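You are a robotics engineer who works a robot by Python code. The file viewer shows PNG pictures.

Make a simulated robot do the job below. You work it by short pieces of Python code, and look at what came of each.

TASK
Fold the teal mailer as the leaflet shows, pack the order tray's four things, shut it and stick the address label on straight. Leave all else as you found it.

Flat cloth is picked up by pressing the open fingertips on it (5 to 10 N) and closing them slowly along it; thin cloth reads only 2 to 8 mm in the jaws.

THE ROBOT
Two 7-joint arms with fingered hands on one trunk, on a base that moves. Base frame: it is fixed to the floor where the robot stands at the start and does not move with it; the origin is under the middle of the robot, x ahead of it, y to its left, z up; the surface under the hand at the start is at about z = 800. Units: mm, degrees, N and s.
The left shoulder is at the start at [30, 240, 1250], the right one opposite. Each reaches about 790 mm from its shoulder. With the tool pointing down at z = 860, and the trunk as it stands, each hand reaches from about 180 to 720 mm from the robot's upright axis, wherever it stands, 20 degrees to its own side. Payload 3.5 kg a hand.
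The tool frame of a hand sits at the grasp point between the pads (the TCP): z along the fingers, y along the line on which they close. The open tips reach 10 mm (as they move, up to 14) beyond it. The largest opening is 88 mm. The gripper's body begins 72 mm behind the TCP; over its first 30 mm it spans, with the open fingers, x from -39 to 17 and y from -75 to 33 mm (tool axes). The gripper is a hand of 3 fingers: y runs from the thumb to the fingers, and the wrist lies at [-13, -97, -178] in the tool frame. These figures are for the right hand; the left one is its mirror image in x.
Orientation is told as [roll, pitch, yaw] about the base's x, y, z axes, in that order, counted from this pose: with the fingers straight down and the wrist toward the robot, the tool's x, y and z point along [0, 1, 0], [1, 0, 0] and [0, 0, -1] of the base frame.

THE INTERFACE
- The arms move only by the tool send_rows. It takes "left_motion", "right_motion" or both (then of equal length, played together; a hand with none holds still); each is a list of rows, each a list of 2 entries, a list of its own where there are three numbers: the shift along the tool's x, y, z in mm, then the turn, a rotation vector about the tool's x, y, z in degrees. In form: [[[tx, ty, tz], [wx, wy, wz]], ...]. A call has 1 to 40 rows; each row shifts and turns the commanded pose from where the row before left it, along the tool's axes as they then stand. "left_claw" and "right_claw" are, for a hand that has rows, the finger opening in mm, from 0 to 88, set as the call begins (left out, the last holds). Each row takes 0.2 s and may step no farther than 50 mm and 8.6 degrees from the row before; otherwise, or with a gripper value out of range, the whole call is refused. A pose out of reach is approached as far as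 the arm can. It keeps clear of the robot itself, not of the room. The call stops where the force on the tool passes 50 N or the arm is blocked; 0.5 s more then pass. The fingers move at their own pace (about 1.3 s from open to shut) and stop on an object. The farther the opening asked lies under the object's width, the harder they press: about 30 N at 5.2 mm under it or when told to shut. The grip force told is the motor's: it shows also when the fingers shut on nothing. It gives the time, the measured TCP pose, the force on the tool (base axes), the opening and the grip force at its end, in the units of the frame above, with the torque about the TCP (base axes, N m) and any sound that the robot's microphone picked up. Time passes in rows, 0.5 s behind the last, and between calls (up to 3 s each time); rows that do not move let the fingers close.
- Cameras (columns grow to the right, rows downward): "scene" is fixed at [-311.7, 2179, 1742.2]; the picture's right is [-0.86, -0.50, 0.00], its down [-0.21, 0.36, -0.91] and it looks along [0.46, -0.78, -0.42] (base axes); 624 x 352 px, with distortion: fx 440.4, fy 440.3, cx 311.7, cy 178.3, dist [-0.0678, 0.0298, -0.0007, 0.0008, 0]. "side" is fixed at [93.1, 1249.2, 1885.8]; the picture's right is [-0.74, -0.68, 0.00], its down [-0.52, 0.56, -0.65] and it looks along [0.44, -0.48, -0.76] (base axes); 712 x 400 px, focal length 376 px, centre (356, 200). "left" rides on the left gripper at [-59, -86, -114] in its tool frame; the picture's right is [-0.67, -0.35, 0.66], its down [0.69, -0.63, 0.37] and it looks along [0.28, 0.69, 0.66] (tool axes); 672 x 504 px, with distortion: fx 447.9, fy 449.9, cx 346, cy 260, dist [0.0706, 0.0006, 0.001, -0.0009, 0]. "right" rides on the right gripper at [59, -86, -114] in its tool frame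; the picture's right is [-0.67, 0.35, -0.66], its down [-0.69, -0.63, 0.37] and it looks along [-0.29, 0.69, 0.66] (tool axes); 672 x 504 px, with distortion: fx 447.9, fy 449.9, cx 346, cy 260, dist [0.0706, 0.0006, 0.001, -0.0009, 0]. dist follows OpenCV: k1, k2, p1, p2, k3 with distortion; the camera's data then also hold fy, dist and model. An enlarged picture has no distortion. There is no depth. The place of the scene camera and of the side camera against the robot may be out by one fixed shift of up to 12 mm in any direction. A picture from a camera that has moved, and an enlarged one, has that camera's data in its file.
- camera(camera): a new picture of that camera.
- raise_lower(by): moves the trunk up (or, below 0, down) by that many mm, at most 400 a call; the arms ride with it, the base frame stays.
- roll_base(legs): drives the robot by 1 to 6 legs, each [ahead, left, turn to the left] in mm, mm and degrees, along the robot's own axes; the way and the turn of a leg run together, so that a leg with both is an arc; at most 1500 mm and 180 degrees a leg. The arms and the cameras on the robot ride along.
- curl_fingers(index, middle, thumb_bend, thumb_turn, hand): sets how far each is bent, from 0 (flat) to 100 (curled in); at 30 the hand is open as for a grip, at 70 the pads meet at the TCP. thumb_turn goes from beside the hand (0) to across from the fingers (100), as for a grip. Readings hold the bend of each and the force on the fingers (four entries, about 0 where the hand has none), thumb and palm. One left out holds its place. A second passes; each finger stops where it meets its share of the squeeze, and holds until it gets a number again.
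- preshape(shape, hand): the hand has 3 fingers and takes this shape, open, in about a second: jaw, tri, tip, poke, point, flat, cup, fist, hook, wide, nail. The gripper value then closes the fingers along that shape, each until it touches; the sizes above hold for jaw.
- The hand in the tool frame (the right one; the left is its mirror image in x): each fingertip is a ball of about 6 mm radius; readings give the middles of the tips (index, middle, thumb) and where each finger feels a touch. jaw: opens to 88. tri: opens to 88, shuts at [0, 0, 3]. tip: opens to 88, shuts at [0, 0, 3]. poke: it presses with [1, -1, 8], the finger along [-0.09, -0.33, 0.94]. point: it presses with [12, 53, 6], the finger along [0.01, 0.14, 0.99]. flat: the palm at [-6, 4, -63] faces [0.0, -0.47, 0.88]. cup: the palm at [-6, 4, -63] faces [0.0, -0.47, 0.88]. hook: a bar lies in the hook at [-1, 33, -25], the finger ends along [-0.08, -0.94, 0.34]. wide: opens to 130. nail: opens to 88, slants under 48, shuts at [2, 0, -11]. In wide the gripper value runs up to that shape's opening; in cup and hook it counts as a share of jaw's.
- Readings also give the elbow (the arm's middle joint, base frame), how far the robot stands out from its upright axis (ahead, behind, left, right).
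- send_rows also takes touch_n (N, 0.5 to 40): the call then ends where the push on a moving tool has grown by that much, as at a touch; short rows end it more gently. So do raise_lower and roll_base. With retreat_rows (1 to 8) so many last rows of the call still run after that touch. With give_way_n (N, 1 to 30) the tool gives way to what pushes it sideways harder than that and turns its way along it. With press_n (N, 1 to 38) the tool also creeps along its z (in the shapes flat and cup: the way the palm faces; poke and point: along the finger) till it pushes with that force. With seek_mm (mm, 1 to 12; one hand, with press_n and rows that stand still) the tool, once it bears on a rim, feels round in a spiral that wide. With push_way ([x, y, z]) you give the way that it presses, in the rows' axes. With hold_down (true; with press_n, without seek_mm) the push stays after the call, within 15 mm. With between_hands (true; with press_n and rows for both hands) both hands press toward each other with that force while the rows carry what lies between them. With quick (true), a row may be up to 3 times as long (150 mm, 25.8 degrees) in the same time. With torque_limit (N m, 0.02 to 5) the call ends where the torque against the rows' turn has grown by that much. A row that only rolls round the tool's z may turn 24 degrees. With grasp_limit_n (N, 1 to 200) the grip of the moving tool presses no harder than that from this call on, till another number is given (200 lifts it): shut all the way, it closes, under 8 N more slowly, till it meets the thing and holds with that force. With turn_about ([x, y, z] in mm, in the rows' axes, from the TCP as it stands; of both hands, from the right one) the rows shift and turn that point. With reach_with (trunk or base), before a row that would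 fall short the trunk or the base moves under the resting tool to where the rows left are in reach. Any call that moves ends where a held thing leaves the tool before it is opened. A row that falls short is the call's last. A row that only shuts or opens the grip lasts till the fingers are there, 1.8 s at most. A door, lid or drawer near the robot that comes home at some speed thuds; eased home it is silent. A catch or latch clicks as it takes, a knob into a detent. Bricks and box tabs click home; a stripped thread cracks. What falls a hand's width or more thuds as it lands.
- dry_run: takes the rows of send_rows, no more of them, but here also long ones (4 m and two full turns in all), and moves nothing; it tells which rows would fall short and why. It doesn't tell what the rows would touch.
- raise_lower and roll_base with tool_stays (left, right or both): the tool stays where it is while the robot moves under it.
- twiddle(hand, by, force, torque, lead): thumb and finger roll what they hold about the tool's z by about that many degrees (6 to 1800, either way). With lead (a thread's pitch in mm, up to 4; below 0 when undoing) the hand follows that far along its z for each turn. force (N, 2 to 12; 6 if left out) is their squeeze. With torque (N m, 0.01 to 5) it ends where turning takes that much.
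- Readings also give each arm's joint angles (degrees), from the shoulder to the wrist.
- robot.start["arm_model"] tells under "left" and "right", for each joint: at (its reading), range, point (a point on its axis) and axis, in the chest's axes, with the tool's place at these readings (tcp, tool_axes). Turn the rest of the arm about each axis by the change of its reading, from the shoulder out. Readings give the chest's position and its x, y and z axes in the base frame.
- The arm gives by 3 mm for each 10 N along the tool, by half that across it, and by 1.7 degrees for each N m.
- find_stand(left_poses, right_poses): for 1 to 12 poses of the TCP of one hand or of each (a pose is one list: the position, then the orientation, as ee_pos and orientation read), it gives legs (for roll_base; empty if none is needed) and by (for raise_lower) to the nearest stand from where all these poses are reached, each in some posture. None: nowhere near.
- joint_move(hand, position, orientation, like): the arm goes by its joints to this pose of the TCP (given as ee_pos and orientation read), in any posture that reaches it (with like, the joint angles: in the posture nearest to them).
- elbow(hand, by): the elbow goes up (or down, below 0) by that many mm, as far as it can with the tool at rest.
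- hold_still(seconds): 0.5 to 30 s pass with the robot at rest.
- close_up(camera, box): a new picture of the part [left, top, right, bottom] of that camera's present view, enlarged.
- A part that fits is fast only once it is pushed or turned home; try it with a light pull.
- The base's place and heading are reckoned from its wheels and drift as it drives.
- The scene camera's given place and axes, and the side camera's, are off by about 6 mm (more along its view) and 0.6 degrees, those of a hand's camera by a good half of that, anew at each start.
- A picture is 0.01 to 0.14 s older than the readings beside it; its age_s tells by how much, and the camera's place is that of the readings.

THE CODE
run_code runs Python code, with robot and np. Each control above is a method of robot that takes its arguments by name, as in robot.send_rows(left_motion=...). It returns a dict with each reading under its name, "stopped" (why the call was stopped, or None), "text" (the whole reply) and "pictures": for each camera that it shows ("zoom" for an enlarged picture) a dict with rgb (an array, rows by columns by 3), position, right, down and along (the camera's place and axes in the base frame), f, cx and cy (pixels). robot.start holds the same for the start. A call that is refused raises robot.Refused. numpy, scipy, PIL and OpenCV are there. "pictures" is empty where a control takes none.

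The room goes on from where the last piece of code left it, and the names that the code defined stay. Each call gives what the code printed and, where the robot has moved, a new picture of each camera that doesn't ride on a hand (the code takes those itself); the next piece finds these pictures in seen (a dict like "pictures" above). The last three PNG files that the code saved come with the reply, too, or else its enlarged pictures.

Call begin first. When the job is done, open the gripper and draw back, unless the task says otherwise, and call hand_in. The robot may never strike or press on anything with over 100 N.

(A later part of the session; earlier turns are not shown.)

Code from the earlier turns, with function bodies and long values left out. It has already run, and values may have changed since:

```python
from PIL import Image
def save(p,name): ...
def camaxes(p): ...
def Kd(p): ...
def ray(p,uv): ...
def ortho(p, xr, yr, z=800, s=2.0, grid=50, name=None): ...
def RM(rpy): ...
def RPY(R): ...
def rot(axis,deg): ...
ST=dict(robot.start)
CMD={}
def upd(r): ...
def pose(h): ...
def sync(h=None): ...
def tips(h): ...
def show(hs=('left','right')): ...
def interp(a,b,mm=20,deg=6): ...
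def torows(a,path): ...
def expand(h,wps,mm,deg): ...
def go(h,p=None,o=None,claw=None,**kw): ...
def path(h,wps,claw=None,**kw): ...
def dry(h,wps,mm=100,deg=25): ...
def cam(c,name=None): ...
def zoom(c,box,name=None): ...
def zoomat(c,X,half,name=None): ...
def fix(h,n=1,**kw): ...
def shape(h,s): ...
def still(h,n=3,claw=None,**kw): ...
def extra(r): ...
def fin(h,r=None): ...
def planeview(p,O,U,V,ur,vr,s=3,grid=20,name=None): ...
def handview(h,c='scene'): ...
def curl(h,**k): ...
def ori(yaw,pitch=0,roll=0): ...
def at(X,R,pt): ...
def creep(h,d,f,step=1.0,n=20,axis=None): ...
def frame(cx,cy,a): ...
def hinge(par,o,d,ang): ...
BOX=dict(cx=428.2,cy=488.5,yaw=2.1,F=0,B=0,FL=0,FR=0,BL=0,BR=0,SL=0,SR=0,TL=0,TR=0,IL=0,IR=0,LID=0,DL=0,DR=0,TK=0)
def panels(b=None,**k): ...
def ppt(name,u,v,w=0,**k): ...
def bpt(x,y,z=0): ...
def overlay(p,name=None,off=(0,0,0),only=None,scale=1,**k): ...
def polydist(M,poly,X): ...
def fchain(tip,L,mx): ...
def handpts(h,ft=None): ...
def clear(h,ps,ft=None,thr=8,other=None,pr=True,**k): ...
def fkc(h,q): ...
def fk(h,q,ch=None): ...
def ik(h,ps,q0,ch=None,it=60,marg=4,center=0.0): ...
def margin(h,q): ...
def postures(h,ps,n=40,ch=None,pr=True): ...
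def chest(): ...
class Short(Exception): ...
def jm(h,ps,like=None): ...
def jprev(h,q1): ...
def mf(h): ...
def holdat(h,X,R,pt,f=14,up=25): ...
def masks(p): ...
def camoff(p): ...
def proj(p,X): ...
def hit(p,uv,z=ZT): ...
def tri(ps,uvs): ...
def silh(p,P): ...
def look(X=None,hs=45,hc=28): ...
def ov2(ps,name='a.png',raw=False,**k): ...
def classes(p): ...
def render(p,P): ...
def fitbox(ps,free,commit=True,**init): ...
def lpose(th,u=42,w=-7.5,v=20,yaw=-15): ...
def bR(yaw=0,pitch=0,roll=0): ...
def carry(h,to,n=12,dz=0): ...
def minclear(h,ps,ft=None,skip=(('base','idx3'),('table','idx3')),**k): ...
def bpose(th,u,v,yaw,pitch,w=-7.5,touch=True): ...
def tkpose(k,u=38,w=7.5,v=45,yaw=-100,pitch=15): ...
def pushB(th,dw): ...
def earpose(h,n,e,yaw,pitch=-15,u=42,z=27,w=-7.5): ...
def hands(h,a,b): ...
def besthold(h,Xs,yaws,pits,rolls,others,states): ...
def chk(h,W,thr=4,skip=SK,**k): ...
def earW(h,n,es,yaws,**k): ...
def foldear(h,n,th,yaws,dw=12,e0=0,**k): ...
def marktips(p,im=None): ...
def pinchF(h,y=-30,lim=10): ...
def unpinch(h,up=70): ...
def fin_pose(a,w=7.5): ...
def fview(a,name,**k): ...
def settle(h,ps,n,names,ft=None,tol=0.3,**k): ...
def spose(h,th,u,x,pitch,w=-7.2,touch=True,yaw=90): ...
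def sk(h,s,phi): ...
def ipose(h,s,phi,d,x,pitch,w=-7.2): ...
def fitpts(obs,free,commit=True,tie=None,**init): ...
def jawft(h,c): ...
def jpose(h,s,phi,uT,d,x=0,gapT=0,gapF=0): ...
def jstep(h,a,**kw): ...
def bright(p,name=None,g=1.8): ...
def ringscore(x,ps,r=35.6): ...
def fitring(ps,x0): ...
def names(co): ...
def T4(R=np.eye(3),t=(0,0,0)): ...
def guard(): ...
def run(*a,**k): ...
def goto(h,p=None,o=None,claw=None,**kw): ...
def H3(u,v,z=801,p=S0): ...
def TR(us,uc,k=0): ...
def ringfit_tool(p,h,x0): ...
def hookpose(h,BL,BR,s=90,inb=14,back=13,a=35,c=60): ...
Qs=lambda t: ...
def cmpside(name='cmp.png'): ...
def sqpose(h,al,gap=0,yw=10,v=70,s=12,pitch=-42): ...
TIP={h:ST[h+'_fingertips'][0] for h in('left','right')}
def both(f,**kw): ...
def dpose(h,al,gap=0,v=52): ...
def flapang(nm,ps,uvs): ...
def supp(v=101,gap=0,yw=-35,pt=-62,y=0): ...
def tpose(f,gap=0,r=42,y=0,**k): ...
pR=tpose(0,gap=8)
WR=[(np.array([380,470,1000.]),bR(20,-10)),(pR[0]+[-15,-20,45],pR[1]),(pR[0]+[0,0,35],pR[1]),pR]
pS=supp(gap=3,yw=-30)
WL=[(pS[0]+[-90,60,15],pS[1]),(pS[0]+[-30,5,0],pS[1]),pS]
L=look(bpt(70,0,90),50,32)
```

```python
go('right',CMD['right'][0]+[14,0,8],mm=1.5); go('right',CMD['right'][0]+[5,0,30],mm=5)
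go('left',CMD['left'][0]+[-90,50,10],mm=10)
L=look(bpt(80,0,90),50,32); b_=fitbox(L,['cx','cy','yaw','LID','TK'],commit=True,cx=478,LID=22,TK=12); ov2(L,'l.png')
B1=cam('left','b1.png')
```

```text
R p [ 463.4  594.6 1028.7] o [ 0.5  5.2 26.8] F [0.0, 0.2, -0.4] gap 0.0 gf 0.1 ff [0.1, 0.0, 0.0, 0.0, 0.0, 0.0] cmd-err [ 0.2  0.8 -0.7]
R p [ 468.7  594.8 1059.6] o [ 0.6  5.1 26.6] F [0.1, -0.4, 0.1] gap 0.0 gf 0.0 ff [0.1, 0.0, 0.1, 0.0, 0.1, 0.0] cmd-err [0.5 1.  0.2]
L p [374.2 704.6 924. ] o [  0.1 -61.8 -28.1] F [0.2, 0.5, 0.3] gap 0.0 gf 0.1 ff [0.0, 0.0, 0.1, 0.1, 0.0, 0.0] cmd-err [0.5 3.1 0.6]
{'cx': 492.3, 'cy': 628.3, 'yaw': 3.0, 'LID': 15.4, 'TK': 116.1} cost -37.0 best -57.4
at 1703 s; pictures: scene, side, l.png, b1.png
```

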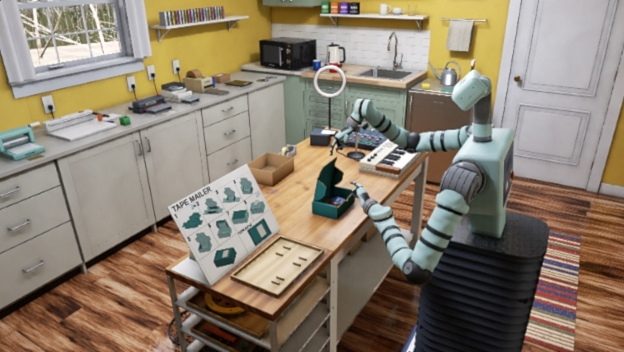

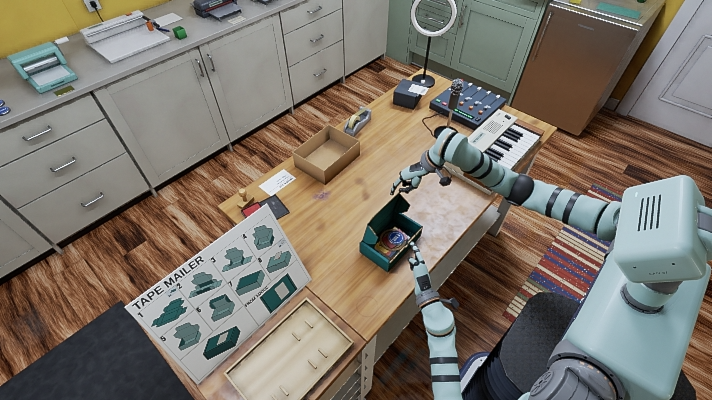

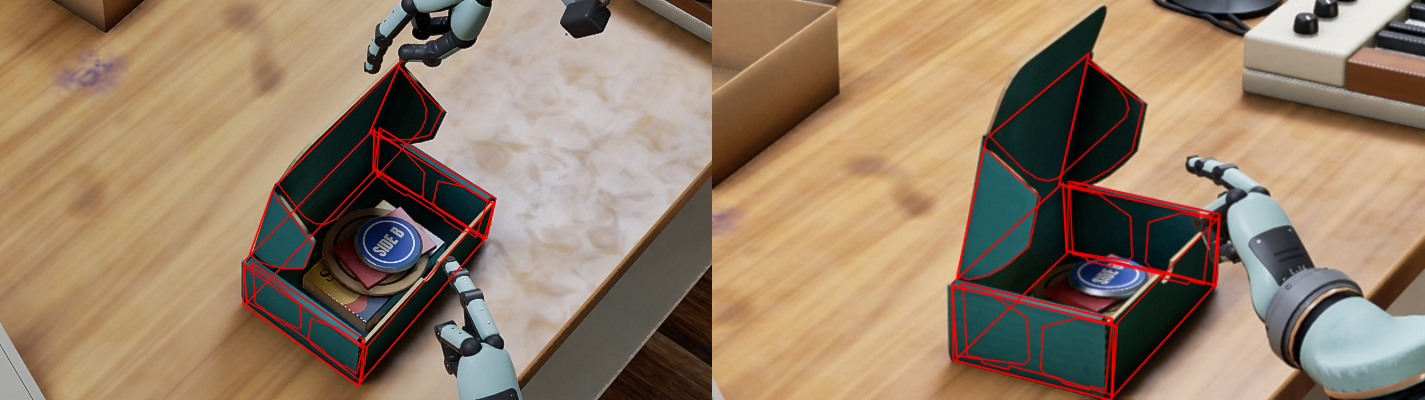

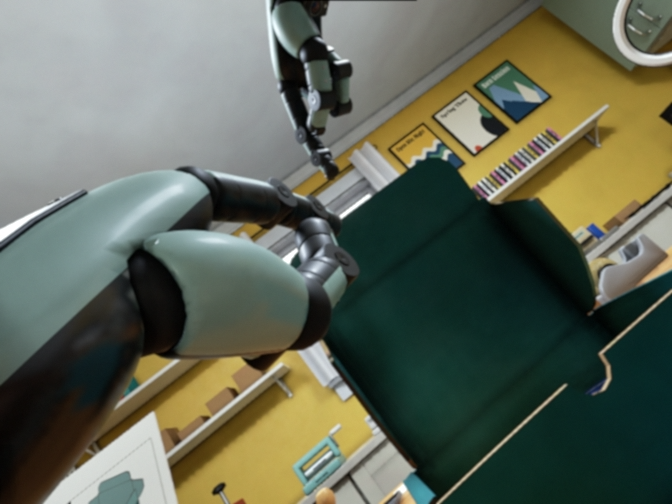

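```python
BOX['TK']=10
WL=[((380,820,950),ori(-40,-45)),((480,880,930),ori(-80,-20))]
dry('left',WL); path('left',WL,mm=15,deg=6); shape('left','jaw'); still('left',n=5,claw=80,quiet=True); fix('left'); print(ST['left_joint angles'])
B1=cam('left'); b_=fitbox([B1],['cx','cy','LID','TK'],commit=False); ov2([B1],'b1.png',**{k:b_[k] for k in('cx','cy','LID','TK')})
z1=zoomat('side',bpt(0,0,20),22,'z1.png')
```

```text
dry: every row is in reach
left fingertips at the last pose, as now bent (base frame): [[477.0, 831.0, 948.0], [484.0, 905.0, 973.0], [468.0, 864.0, 960.0]]
L p [480.3 881.7 929.7] o [  0.  -20.  -80.2] F [0.9, 0.8, 0.0] gap 0.0 gf 0.1 ff [0.0, 0.0, 0.1, 0.1, 0.0, 0.0] cmd-err [ 0.3  1.7 -0.3]
[79.5, 58.1, -82.5, 55.4, -41.6, 73.2, 68.4]
{'cx': 497.9, 'cy': 623.3, 'LID': 17.8, 'TK': 4.4} cost -20.7 best -32.7
at 1711 s; pictures: scene, side, b1.png, z1.png
```

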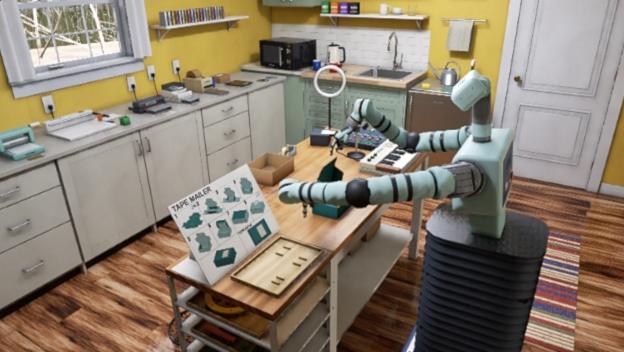

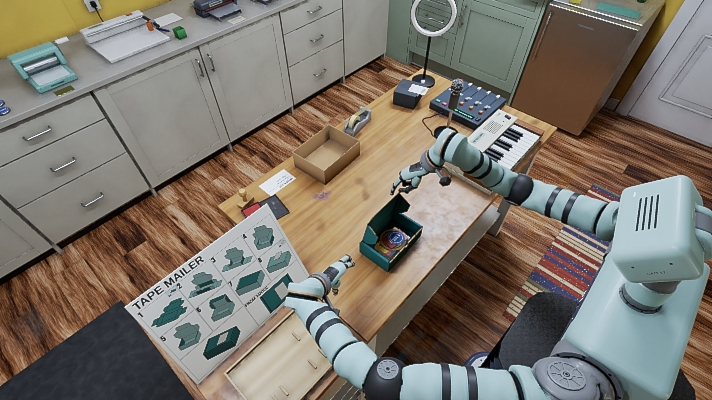

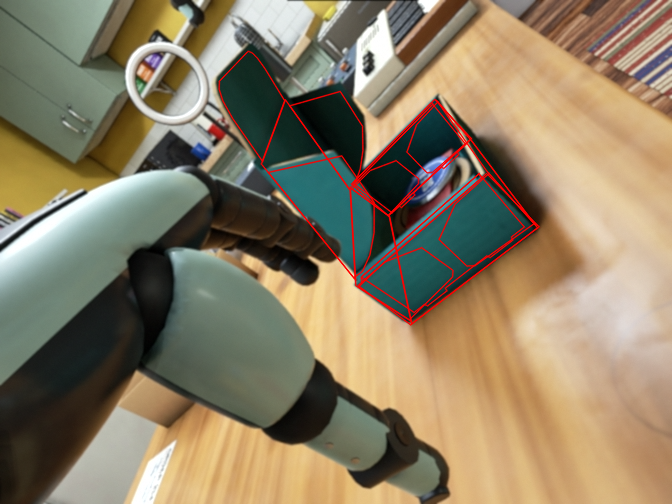

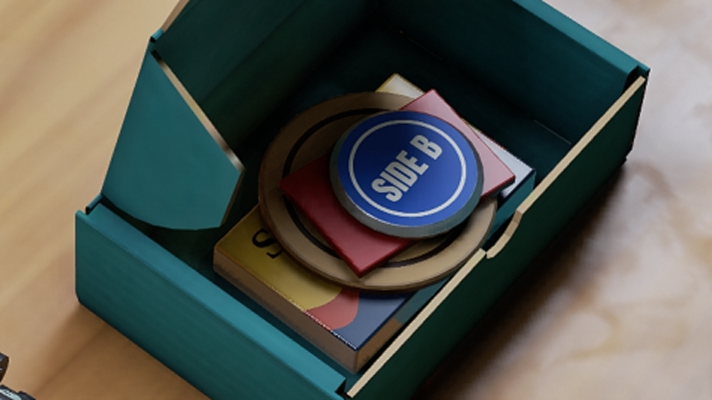

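```python
BOX.update(cx=493.5,cy=627.5,yaw=2.8,LID=16.3,TK=5)
def psi(**k):
    b={**BOX,**k}; return b['LID']-(90-b['B'])+b['TK']
def pinchT(r,delta=0,y=0,pmax=88,**k):
    R=bR(0,-min(psi(**k)+delta,pmax)); return at(ppt('TK',r,y,0,**k),R,[0,0,3])
for d_ in(0,15,20,25,30,35):
    N_,A_=handpts('right',jawft('right',2)); ps=pinchT(8,d_); X_=ps[0]+A_[:,:3]@ps[1].T
    M_,poly_=panels()['TK']; dd_=polydist(M_,poly_,X_)-A_[:,3]-1
    m_=np.array([n_[-1]!='3' for n_ in N_]); i_=np.where(m_)[0][dd_[m_].argmin()]; print(d_,N_[i_],round(dd_[i_],1))
sync()
go('right',CMD['right'][0]+[-30,0,20],mm=10,quiet=True); shape('right','jaw')
pa=pinchT(52+25)
W=[pinchT(8,0),pinchT(8,28),pinchT(8,28,LID=23,TK=40)]
dry('right',[pa]+W)
goto('right',*pa,claw=26,mm=10); print(ST['right_joint angles'])
goto('right',*pinchT(56),mm=5)
B1=cam('left'); B2=cam('right'); Image.fromarray(np.hstack([marktips(B1,overlay(B1)),marktips(B2,overlay(B2))])).save('b12.png')
L=look(ppt('TK',30,0,0),25,18); ov2(L,'l.png',raw=True)
```

```text
0 th2 6.0
15 idx2 2.8
20 idx1 -0.8
25 idx1 -4.6
30 idx1 -7.0
35 idx1 -7.9
dry: every row is in reach
right fingertips at the last pose, as now bent (base frame): [[516.0, 632.0, 1021.0], [518.0, 619.0, 1018.0], [511.0, 628.0, 923.0]]
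R p [ 511.8  628.1 1048.8] o [ -0.4 -16.9   2.7] F [0.1, -0.7, 0.3] gap 25.3 gf 0.1 ff [0.1, 0.0, 0.0, 0.1, 0.0, 0.0] cmd-err [ 2.2 -0.2  1. ]
[71.3, 16.5, -30.3, 86.3, 46.2, -107.2, 78.1]
R p [ 516.2  628.7 1028.3] o [  0.2 -16.9   2.5] F [-1.0, 0.2, 0.0] gap 25.3 gf 0.0 ff [0.0, 0.0, 0.0, 0.1, 0.1, 0.0] cmd-err [0.4 0.1 0.6]
at 1718 s; pictures: scene, side, b12.png, l.png
```

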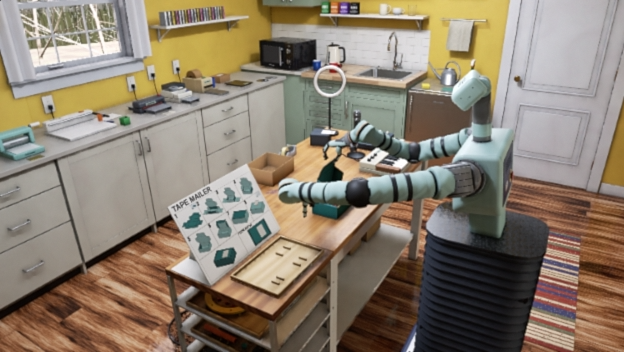

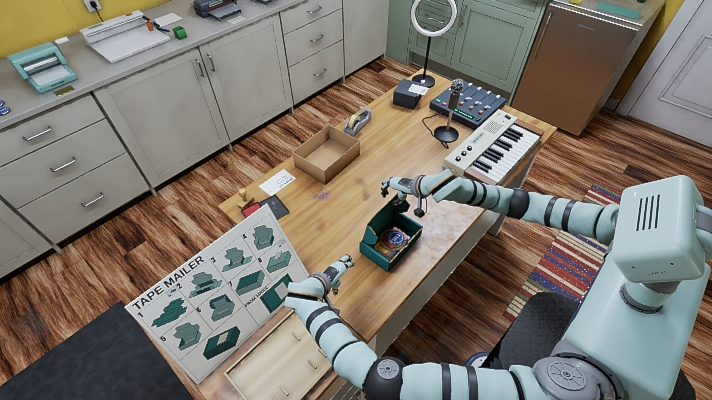

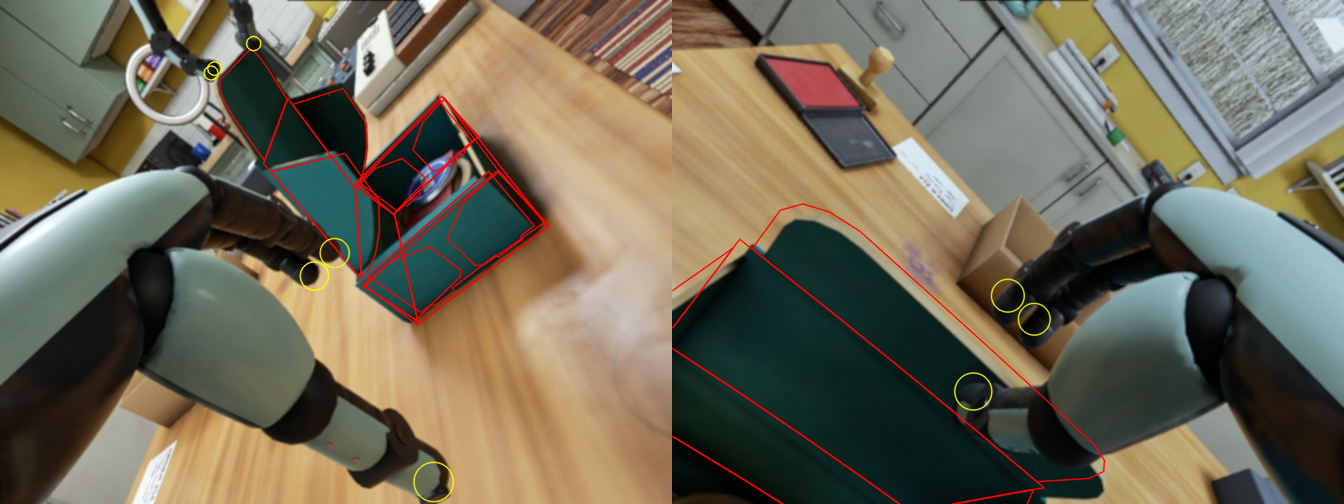

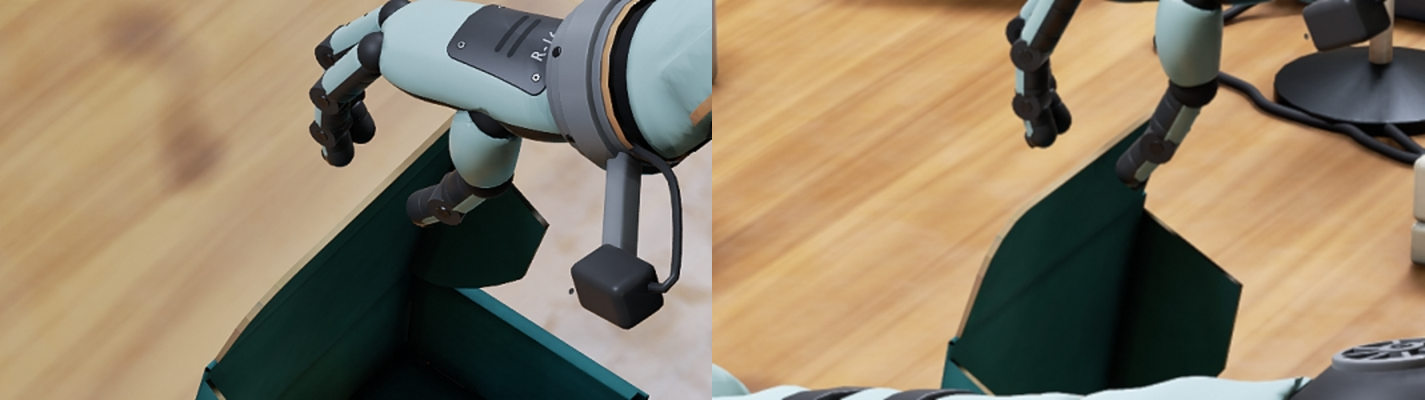

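```python
goto('right',*pinchT(9),mm=4,touch_n=2.5)
still('right',n=7,claw=0,grasp_limit_n=15); print(mf('right'),ST['right_fingertips'])
dz=0
def stepT(ps,Ft=4,mm=3):
    global dz
    r=go('right',ps[0]+[0,0,dz],ps[1],mm=mm,deg=2.5,quiet=True); still('right',n=2,quiet=True)
    F=mf('right'); dz+=np.clip((F[2]-Ft)*0.35,-1.5,1.5); return F
for l_,d_,f_ in[(16.3,0,5),(17,8,5),(19,16,5),(22,22,5),(23,24,13),(23,25,22)]:
    F=stepT(pinchT(9,d_,LID=l_,TK=f_)); print(l_,d_,f_,F,ST['right_torque'],ST['right_finger forces'],ST['right_finger_gap'],round(dz,1))
    if ST['stopped'] or abs(F[0])>4: break
B1=cam('left'); ov2([B1],'b1.png',LID=23,TK=22)
L=look(bpt(45,0,110),45,28); ov2(L,'l.png',LID=23,TK=22)
```

```text
R p [529.6 627.8 983.3] o [  0.3 -17.3   2.4] F [0.3, 0.3, -0.3] gap 25.6 gf 0.0 ff [0.0, 0.1, 0.1, 0.0, 0.0, 0.0] cmd-err [ 0.  -1.5  0.5]
R p [529.6 627.9 983.1] o [  0.2 -17.2   2.4] F [-0.2, -0.5, -0.7] gap 0.0 gf 15.3 ff [10.3, 4.7, 0.0, 0.0, 14.7, 0.0] cmd-err [ 0.  -1.4  0.3]
[0.16 0.09 0.06] [[6.4, 6.5, 4.5], [-9.8, 5.9, 3.4], [0.3, -4.7, 2.0]]
16.3 0 5 [ 0.3  -0.12 -0.12] [0.0, -0.01, -0.05] [10.3, 4.7, 0.1, 0.1, 14.7, 0.1] 0.0 -1.4
17 8 5 [-0.53  0.91  2.66] [0.0, -0.02, 0.0] [11.6, 6.1, 0.0, 0.1, 16.1, 0.0] 0.0 -1.9
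19 16 5 [-0.25 -0.21  1.63] [0.0, 0.06, -0.02] [11.8, 5.4, 0.1, 0.1, 16.9, 0.1] 0.0 -2.7
22 22 5 [-0.24 -0.8   2.01] [0.01, 0.04, -0.01] [11.8, 6.3, 0.0, 0.0, 17.3, 0.0] 0.0 -3.4
23 24 13 [-0.98  0.7   2.03] [0.01, 0.12, 0.04] [12.4, 5.8, 0.1, 0.1, 17.7, 0.1] 0.0 -4.1
23 25 22 [-0.15  0.18  0.02] [0.02, 0.09, -0.04] [10.7, 5.7, 0.0, 0.0, 15.7, 0.0] 0.0 -5.5
at 1734 s; pictures: scene, side, b1.png, l.png
```

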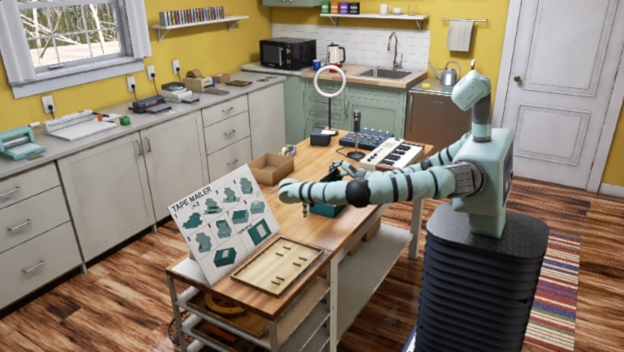

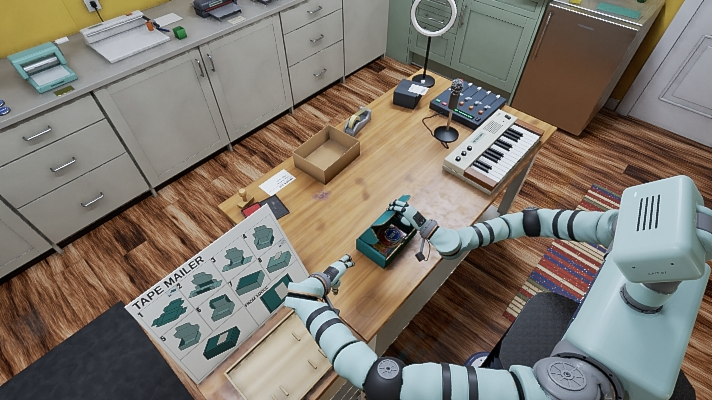

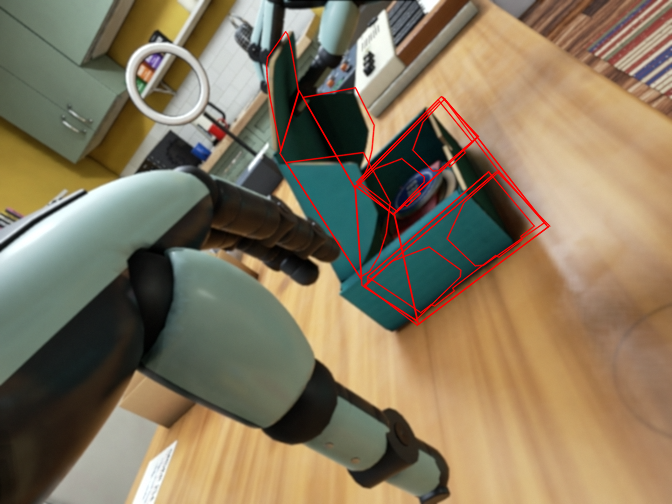

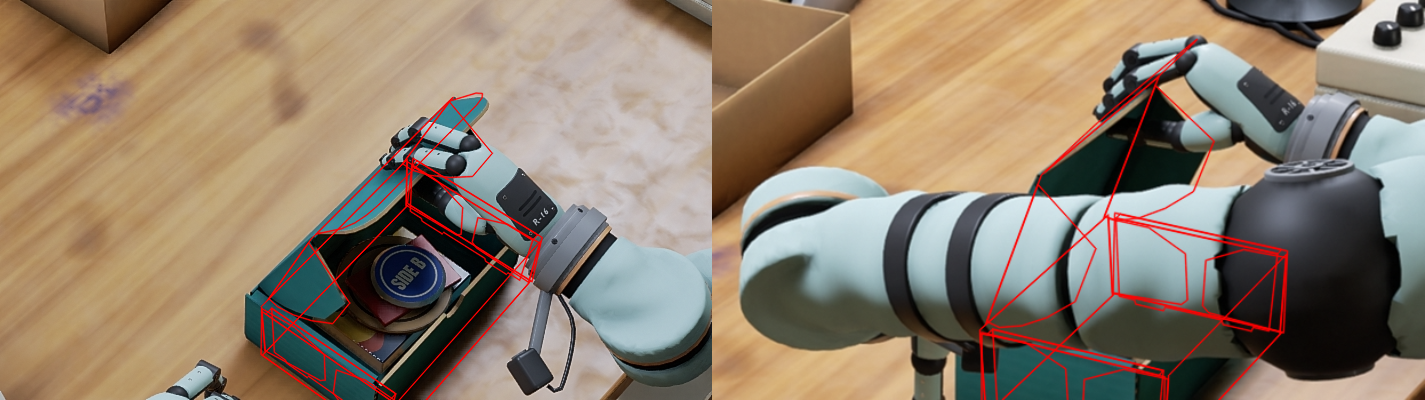

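```python
sync('right'); P_,R_=CMD['right']; pc=P_+R_@[0,0,3]
go('right',*at(pc,bR(0,-45),[0,0,3]),mm=3,deg=2.5); still('right'); print(mf('right'),ST['right_torque'])
shape('left','point')
WL=[((430,860,930),ori(-60,-15))]; path('left',WL,mm=12); print(ST['left_joint angles'])
L=look(bpt(45,0,80),45,28); B1=cam('left')
b_=fitbox(L,['cx','cy','yaw','LID'],commit=True,cx=515,LID=32,TK=8); ov2(L,'l.png'); ov2([B1],'b1.png')
print(np.round(pc,1),np.round(ppt('TK',9,0,0),1))
```

```text
R p [511.4 630.8 973.2] o [ -0.3 -45.4   2.9] F [1.3, -0.7, 0.2] gap 0.0 gf 14.9 ff [9.2, 5.2, 0.1, 0.0, 13.8, 0.0] cmd-err [0.1 3.1 0.2]
R p [511.5 630.8 973.3] o [ -0.2 -45.4   2.9] F [0.3, 0.2, 0.5] gap 0.0 gf 14.8 ff [9.4, 5.3, 0.0, 0.0, 13.7, 0.0] cmd-err [0.2 3.1 0.3]
[ 0.53 -0.01  0.71] [0.04, -0.01, 0.02]
L p [430.4 860.2 931.1] o [ -0.1 -15.4 -59.9] F [-0.1, -0.2, -0.4] gap 0.2 gf 0.1 ff [0.0, 0.0, 0.0, 0.0, 0.0, 0.1] cmd-err [0.4 0.2 1.1]
[83.8, 74.6, -91.4, 93.8, -42.6, 29.6, 110.8]
{'cx': 503.2, 'cy': 627.8, 'yaw': 1.7, 'LID': 64.3} cost -21.2 best -35.9
[513.4 627.8 970.8] [459.6 626.5 920. ]
at 1741 s; pictures: scene, side, l.png, b1.png
```

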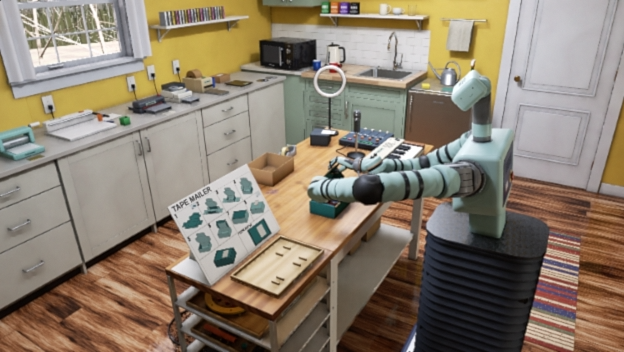

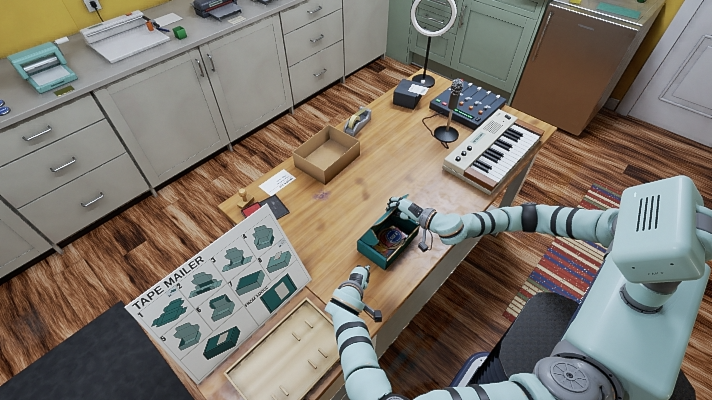

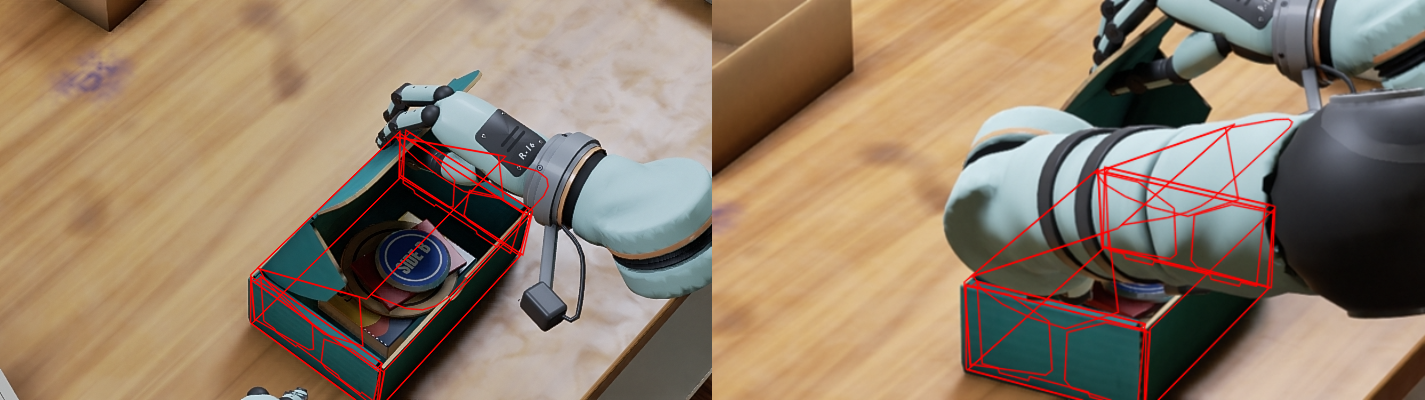

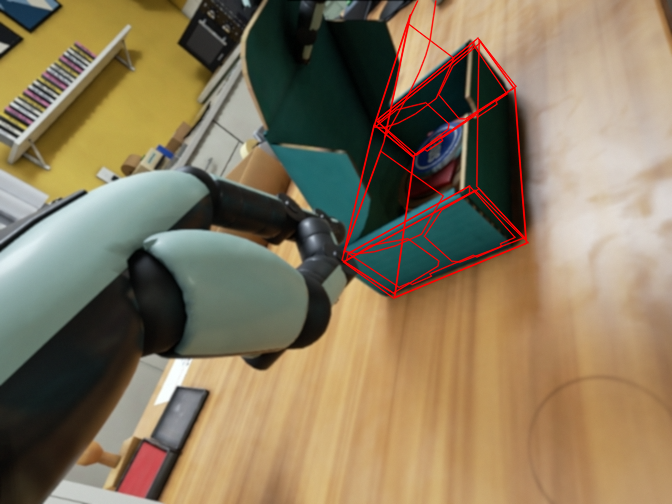

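```python
BOX.update(cx=504,cy=627.8,yaw=1.8,LID=29,TK=9)
Rh=bR(-55,5); Xh=bpt(-36,90.5,66)
hp=at(Xh,Rh,TIP['left']); clear('left',hp,thr=15,other=pose('right'))
for L_,T_ in((15,50),(25,95),(68,103),(94,86)): print(L_,T_,clear('left',hp,thr=8,pr=False,LID=L_,TK=T_))
go('left',hp[0]+[-10,25,30],hp[1],mm=12,quiet=True); goto('left',hp[0]+[0,0,8],hp[1],mm=8)
z1=zoomat('side',Xh,17); z2=cam('left'); Image.fromarray(np.hstack([marktips(z1),marktips(z2,overlay(z2,only=['TL','SL','F']))[:400]])).save('z1.png')
```

```text
[('FL', 'idx3', 1.6), ('SL', 'idx3', -3.3), ('TL', 'idx3', -3.3), ('IL', 'idx3', 0.8)]
15 50 [('FL', 'idx3', 1.6), ('SL', 'idx3', -3.3), ('TL', 'idx3', -3.3), ('IL', 'idx3', 0.8)]
25 95 [('FL', 'idx3', 1.6), ('SL', 'idx3', -3.3), ('TL', 'idx3', -3.3), ('IL', 'idx3', 0.8)]
68 103 [('FL', 'idx3', 1.6), ('SL', 'idx3', -3.3), ('TL', 'idx3', -3.3), ('IL', 'idx3', 0.8), ('DL', 'idx3', 1.3)]
94 86 [('FL', 'idx3', 1.6), ('SL', 'idx3', -3.3), ('TL', 'idx3', -3.3), ('IL', 'idx3', 0.8), ('LID', 'idx3', 4.8), ('DL', 'idx3', 4.8)]
L p [443.5 766.6 879.5] o [  0.    5.1 -53.2] F [-0.1, -0.6, -0.2] gap 0.2 gf 0.0 ff [0.1, 0.0, 0.1, 0.0, 0.0, 0.1] cmd-err [-0.3 -0.6  0.3]
at 1745 s; pictures: scene, side, z1.png
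```

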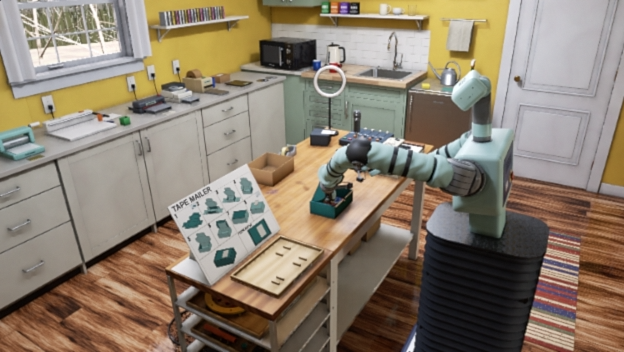

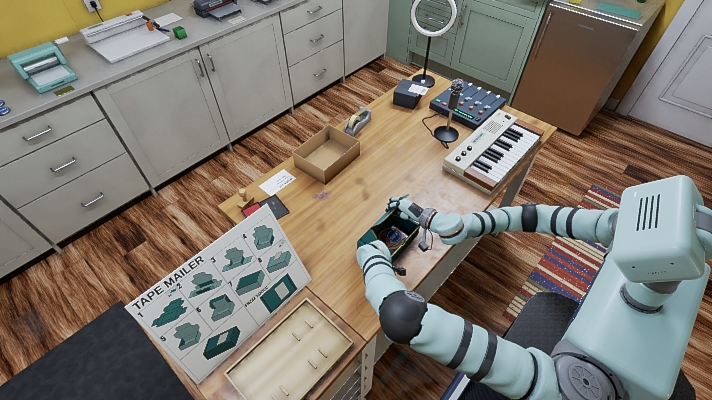

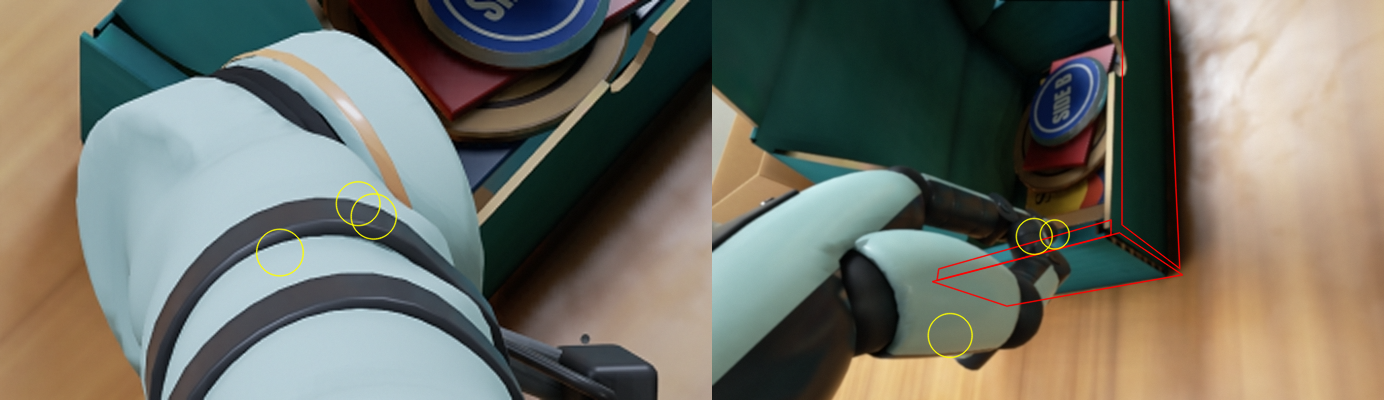

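```python
print(ST['left_joint angles'],ST['left_elbow'])
go('left',hp[0]+[0,0,-6],hp[1],mm=1.5,touch_n=3); print(np.round(tips('left')[0],1),np.round(Xh,1))
go('left',CMD['left'][0]+[0,0,-4],mm=1.5); still('left'); print(mf('left'),np.round(tips('left')[0],1))
z1=zoomat('scene',Xh+[0,-30,0],18); z2=cam('left'); Image.fromarray(np.hstack([marktips(z1),marktips(z2)[:350]])).save('z1.png')
```

```text
[108.1, 46.6, -123.1, 84.4, -55.3, 23.0, 153.4] [221.6, 982.5, 1238.4]
L p [446.2 765.  871.7] o [  0.    5.  -53.2] F [0.3, -0.5, -0.4] gap 80.5 gf 0.2 ff [0.0, 0.1, 0.0, 0.1, 0.1, 0.0] cmd-err [0. 0. 0.]
STOPPED stopped in row 8 (left hand): the force on the tool changed by as much as was asked; the commanded pose now lies on the row's line, as far along as the tool got
[469.2 714.4 869.5] [465.2 717.1 867. ]
L p [445.8 766.1 871.3] o [  0.1   4.5 -53.2] F [0.3, 2.9, 5.0] gap 80.5 gf 0.0 ff [6.1, 0.0, 0.1, 0.0, 0.0, 0.1] cmd-err [-0.4  1.1  3.6]
L p [446.2 766.6 871.2] o [  0.    4.4 -53.2] F [-0.3, 2.9, 6.5] gap 80.5 gf 0.0 ff [7.1, 0.1, 0.0, 0.2, 0.1, 0.0] cmd-err [0.  1.6 3.5]
[-0.62  2.61  5.62] [468.  718.6 867.3]
at 1749 s; pictures: scene, side, z1.png
```

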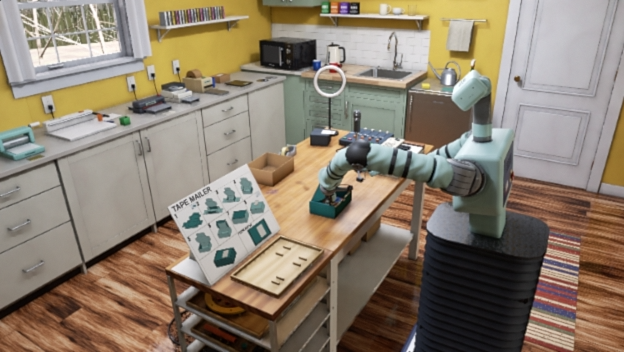

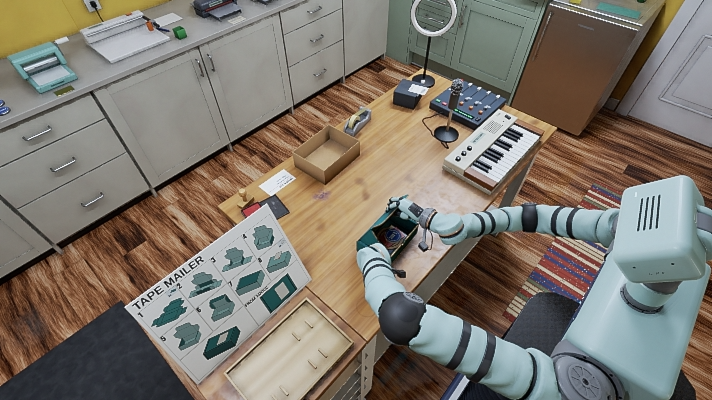

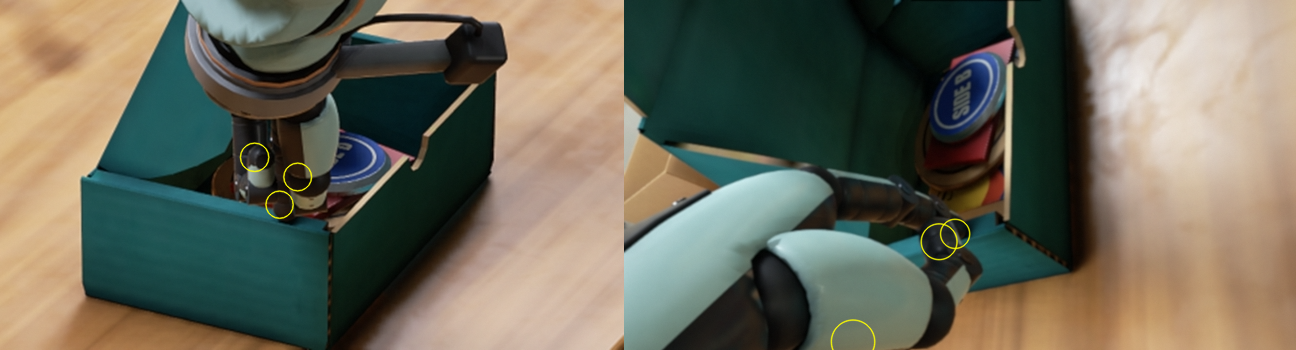

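```python
go('left',CMD['left'][0]+[0,2.0,-3.5],mm=1.0); still('left'); print(mf('left'),np.round(tips('left')[0],1))
sync('right'); dz=pose('right')[0][2]-pinchT(9,5)[0][2]; print('dz',dz,np.round(pose('right')[0]-pinchT(9,5)[0],1))
def pinchT2(r,delta=0,y=0,pmax=88,**k):
    R=bR(0,-min(psi(**k)+delta,pmax)); return at(ppt('TK',r,y,0,**k),R,[0,0,3])
dz=0
for l_ in(24,18,12,7):
    F=stepT(pinchT(9,3,LID=l_,TK=8),Ft=1.5); print(l_,F,ST['right_torque'],ST['left_force'],round(dz,1))
    if abs(F[0])>3: break
z1=zoomat('scene',bpt(30,0,70),28); ov2([z1],'z1.png',LID=l_,TK=8)
```

```text
L p [445.  767.4 867.8] o [  0.    4.1 -53.5] F [-1.2, 2.3, 8.9] gap 0.0 gf 0.0 ff [9.4, 0.1, 0.0, 0.0, 0.0, 0.1] cmd-err [-1.2  0.4  3.6]
L p [444.2 767.5 869. ] o [ -0.1   3.8 -53.6] F [-1.4, -0.7, 11.1] gap 0.0 gf 0.0 ff [10.2, 0.1, 0.0, 0.0, 0.0, 0.2] cmd-err [-2.   0.5  4.8]
[-1.31  0.46  9.58] [466.5 717.  865.4]
dz 1.1522536499664966 [-1.6  0.2  1.2]
24 [-0.79  0.27  2.67] [-0.01, 0.02, 0.02] [1.9, -1.2, 10.4] 0.4
18 [0.22 0.86 0.86] [0.03, -0.02, 0.0] [0.4, -1.1, 9.9] 0.2
12 [-0.05  0.76  0.3 ] [-0.02, -0.01, -0.04] [0.1, -0.7, 11.4] -0.2
7 [-0.61 -0.41  0.73] [0.0, 0.02, -0.02] [0.2, -0.3, 10.6] -0.5
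at 1760 s; pictures: scene, side, z1.png
```

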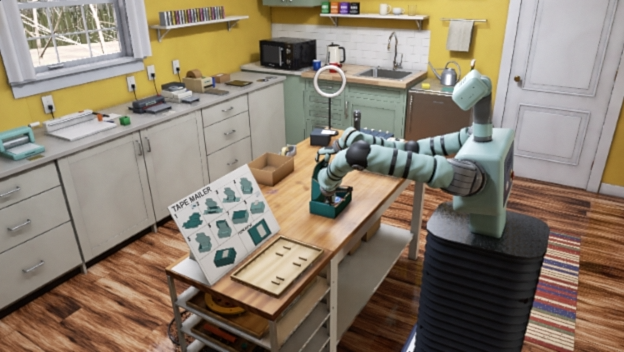

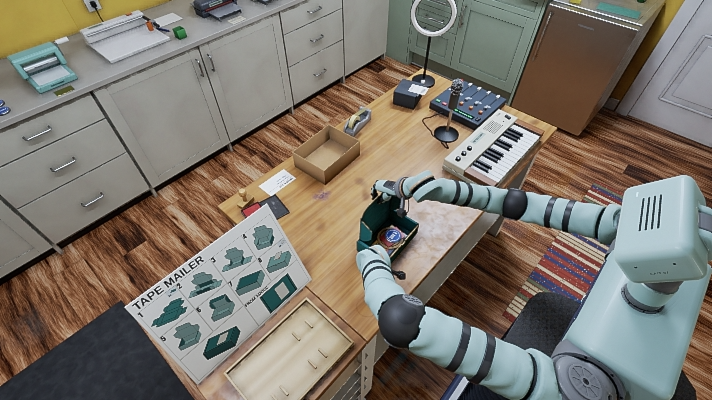

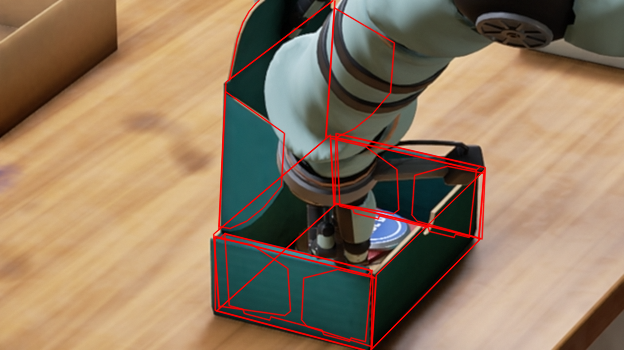

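```python
for k_ in[(22,30),(22,60)]: clear('right',pinchT(9,k_[0],LID=10,TK=k_[1]),thr=6,other=pose('left'),LID=10,TK=k_[1])
dry('right',[pinchT(9,22,LID=10,TK=10),pinchT(9,24,LID=10,TK=58)])
for l_,d_,f_ in[(8,14,8),(10,22,10),(10,24,22),(10,24,34),(10,24,46),(10,24,58)]:
    F=stepT(pinchT(9,d_,LID=l_,TK=f_),Ft=1.5); print(l_,d_,f_,F,ST['right_torque'],ST['right_finger forces'],ST['left_force'],round(dz,1))
    if ST['stopped'] or abs(F[0])>4: break
z1=zoomat('scene',bpt(30,0,90),28); B1=cam('left'); ov2([z1],'z1.png',LID=l_,TK=f_); ov2([B1],'b1.png',LID=l_,TK=f_)
```

```text
[('LID', 'th3', 0.9), ('TK', 'th3', -4.2)]
[('LID', 'th3', 0.9), ('TK', 'th3', -4.2), ('hand', 'cam-idx2', 28.5)]
dry: every row is in reach
right fingertips at the last pose, as now bent (base frame): [[548.0, 635.0, 983.0], [548.0, 621.0, 983.0], [548.0, 630.0, 973.0]]
8 14 8 [-0.85  0.43  0.14] [0.02, 0.01, 0.01] [9.0, 5.4, 0.1, 0.0, 14.9, 0.0] [0.1, -0.9, 11.3] -1.0
10 22 10 [-1.38  1.25  2.  ] [-0.01, 0.09, -0.01] [9.9, 5.8, 0.0, 0.0, 16.4, 0.0] [1.5, -0.2, 10.2] -0.8
10 24 22 [-1.85  2.3   0.53] [-0.05, 0.2, -0.03] [11.8, 5.4, 0.0, 0.0, 17.9, 0.1] [0.0, -1.4, 9.5] -1.1
10 24 34 [-1.96  2.65  1.43] [0.0, 0.17, 0.0] [10.2, 6.1, 0.0, 0.0, 16.7, 0.1] [2.0, -1.0, 10.5] -1.2
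10 24 46 [-1.94  3.29  1.06] [-0.02, 0.18, 0.01] [10.7, 5.9, 0.0, 0.1, 16.5, 0.0] [1.0, -0.1, 9.6] -1.3
10 24 58 [-1.19  3.92  1.29] [-0.04, 0.05, 0.0] [10.8, 5.9, 0.0, 0.0, 15.8, 0.1] [1.4, -1.1, 10.4] -1.4
at 1772 s; pictures: scene, side, z1.png, b1.png
```

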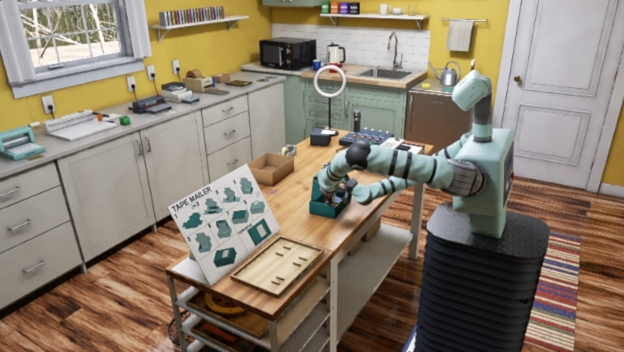

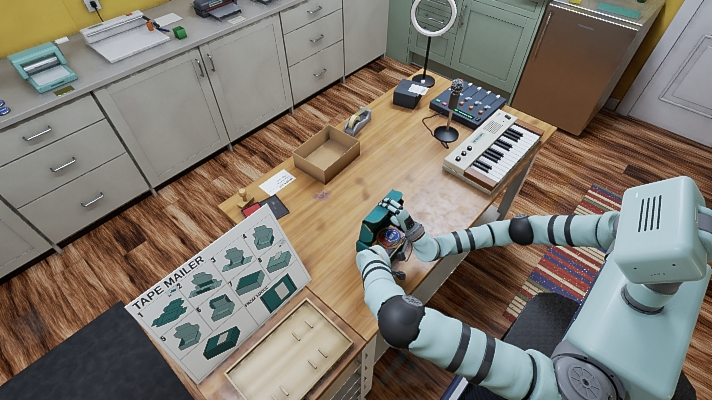

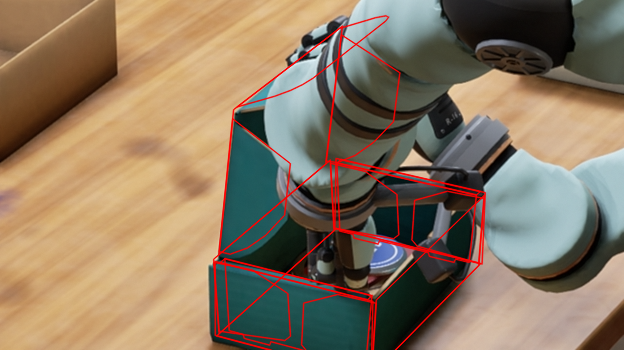

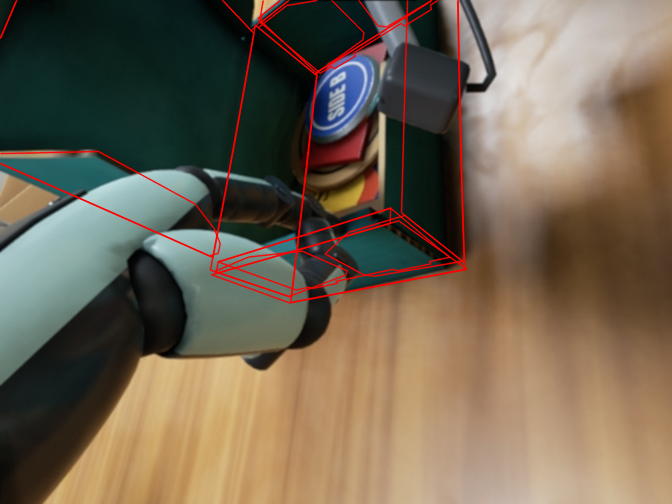

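```python
for l_,d_,f_ in[(10,22,46),(10,14,36),(10,5,33)]:
    F=stepT(pinchT(9,d_,LID=l_,TK=f_),Ft=0.5); print(l_,d_,f_,F,ST['right_torque'])
still('right',n=5,claw=24); sync('right')
go('right',*pinchT(70,0,LID=10,TK=33),mm=6)
L=[zoomat('side',bpt(40,-20,130),32),zoomat('scene',bpt(30,0,110),28)]; ov2(L,'l.png',LID=10,TK=33)
B2=cam('right'); ov2([B2],'b2.png',LID=10,TK=33)
```

```text
10 22 46 [-0.08  2.23  0.05] [-0.01, 0.04, -0.01]
10 14 36 [-0.4   0.89  0.67] [0.01, -0.01, -0.04]
10 5 33 [-0.02  0.18  0.05] [-0.02, -0.03, 0.05]
R p [548.2 630.8 980.9] o [  0.1 -44.2   2. ] F [0.7, 0.1, 0.1] gap 23.8 gf 0.1 ff [0.0, 0.0, 0.0, 0.1, 0.0, 0.0] cmd-err [-0.1  1.6 -0. ]
R p [ 508.7  627.6 1030.8] o [  0.2 -38.6   1.7] F [-0.2, 0.6, -0.2] gap 24.0 gf 0.0 ff [0.1, 0.0, 0.0, 0.1, 0.0, 0.0] cmd-err [-1.6 -0.4  0.6]
at 1783 s; pictures: scene, side, l.png, b2.png
```

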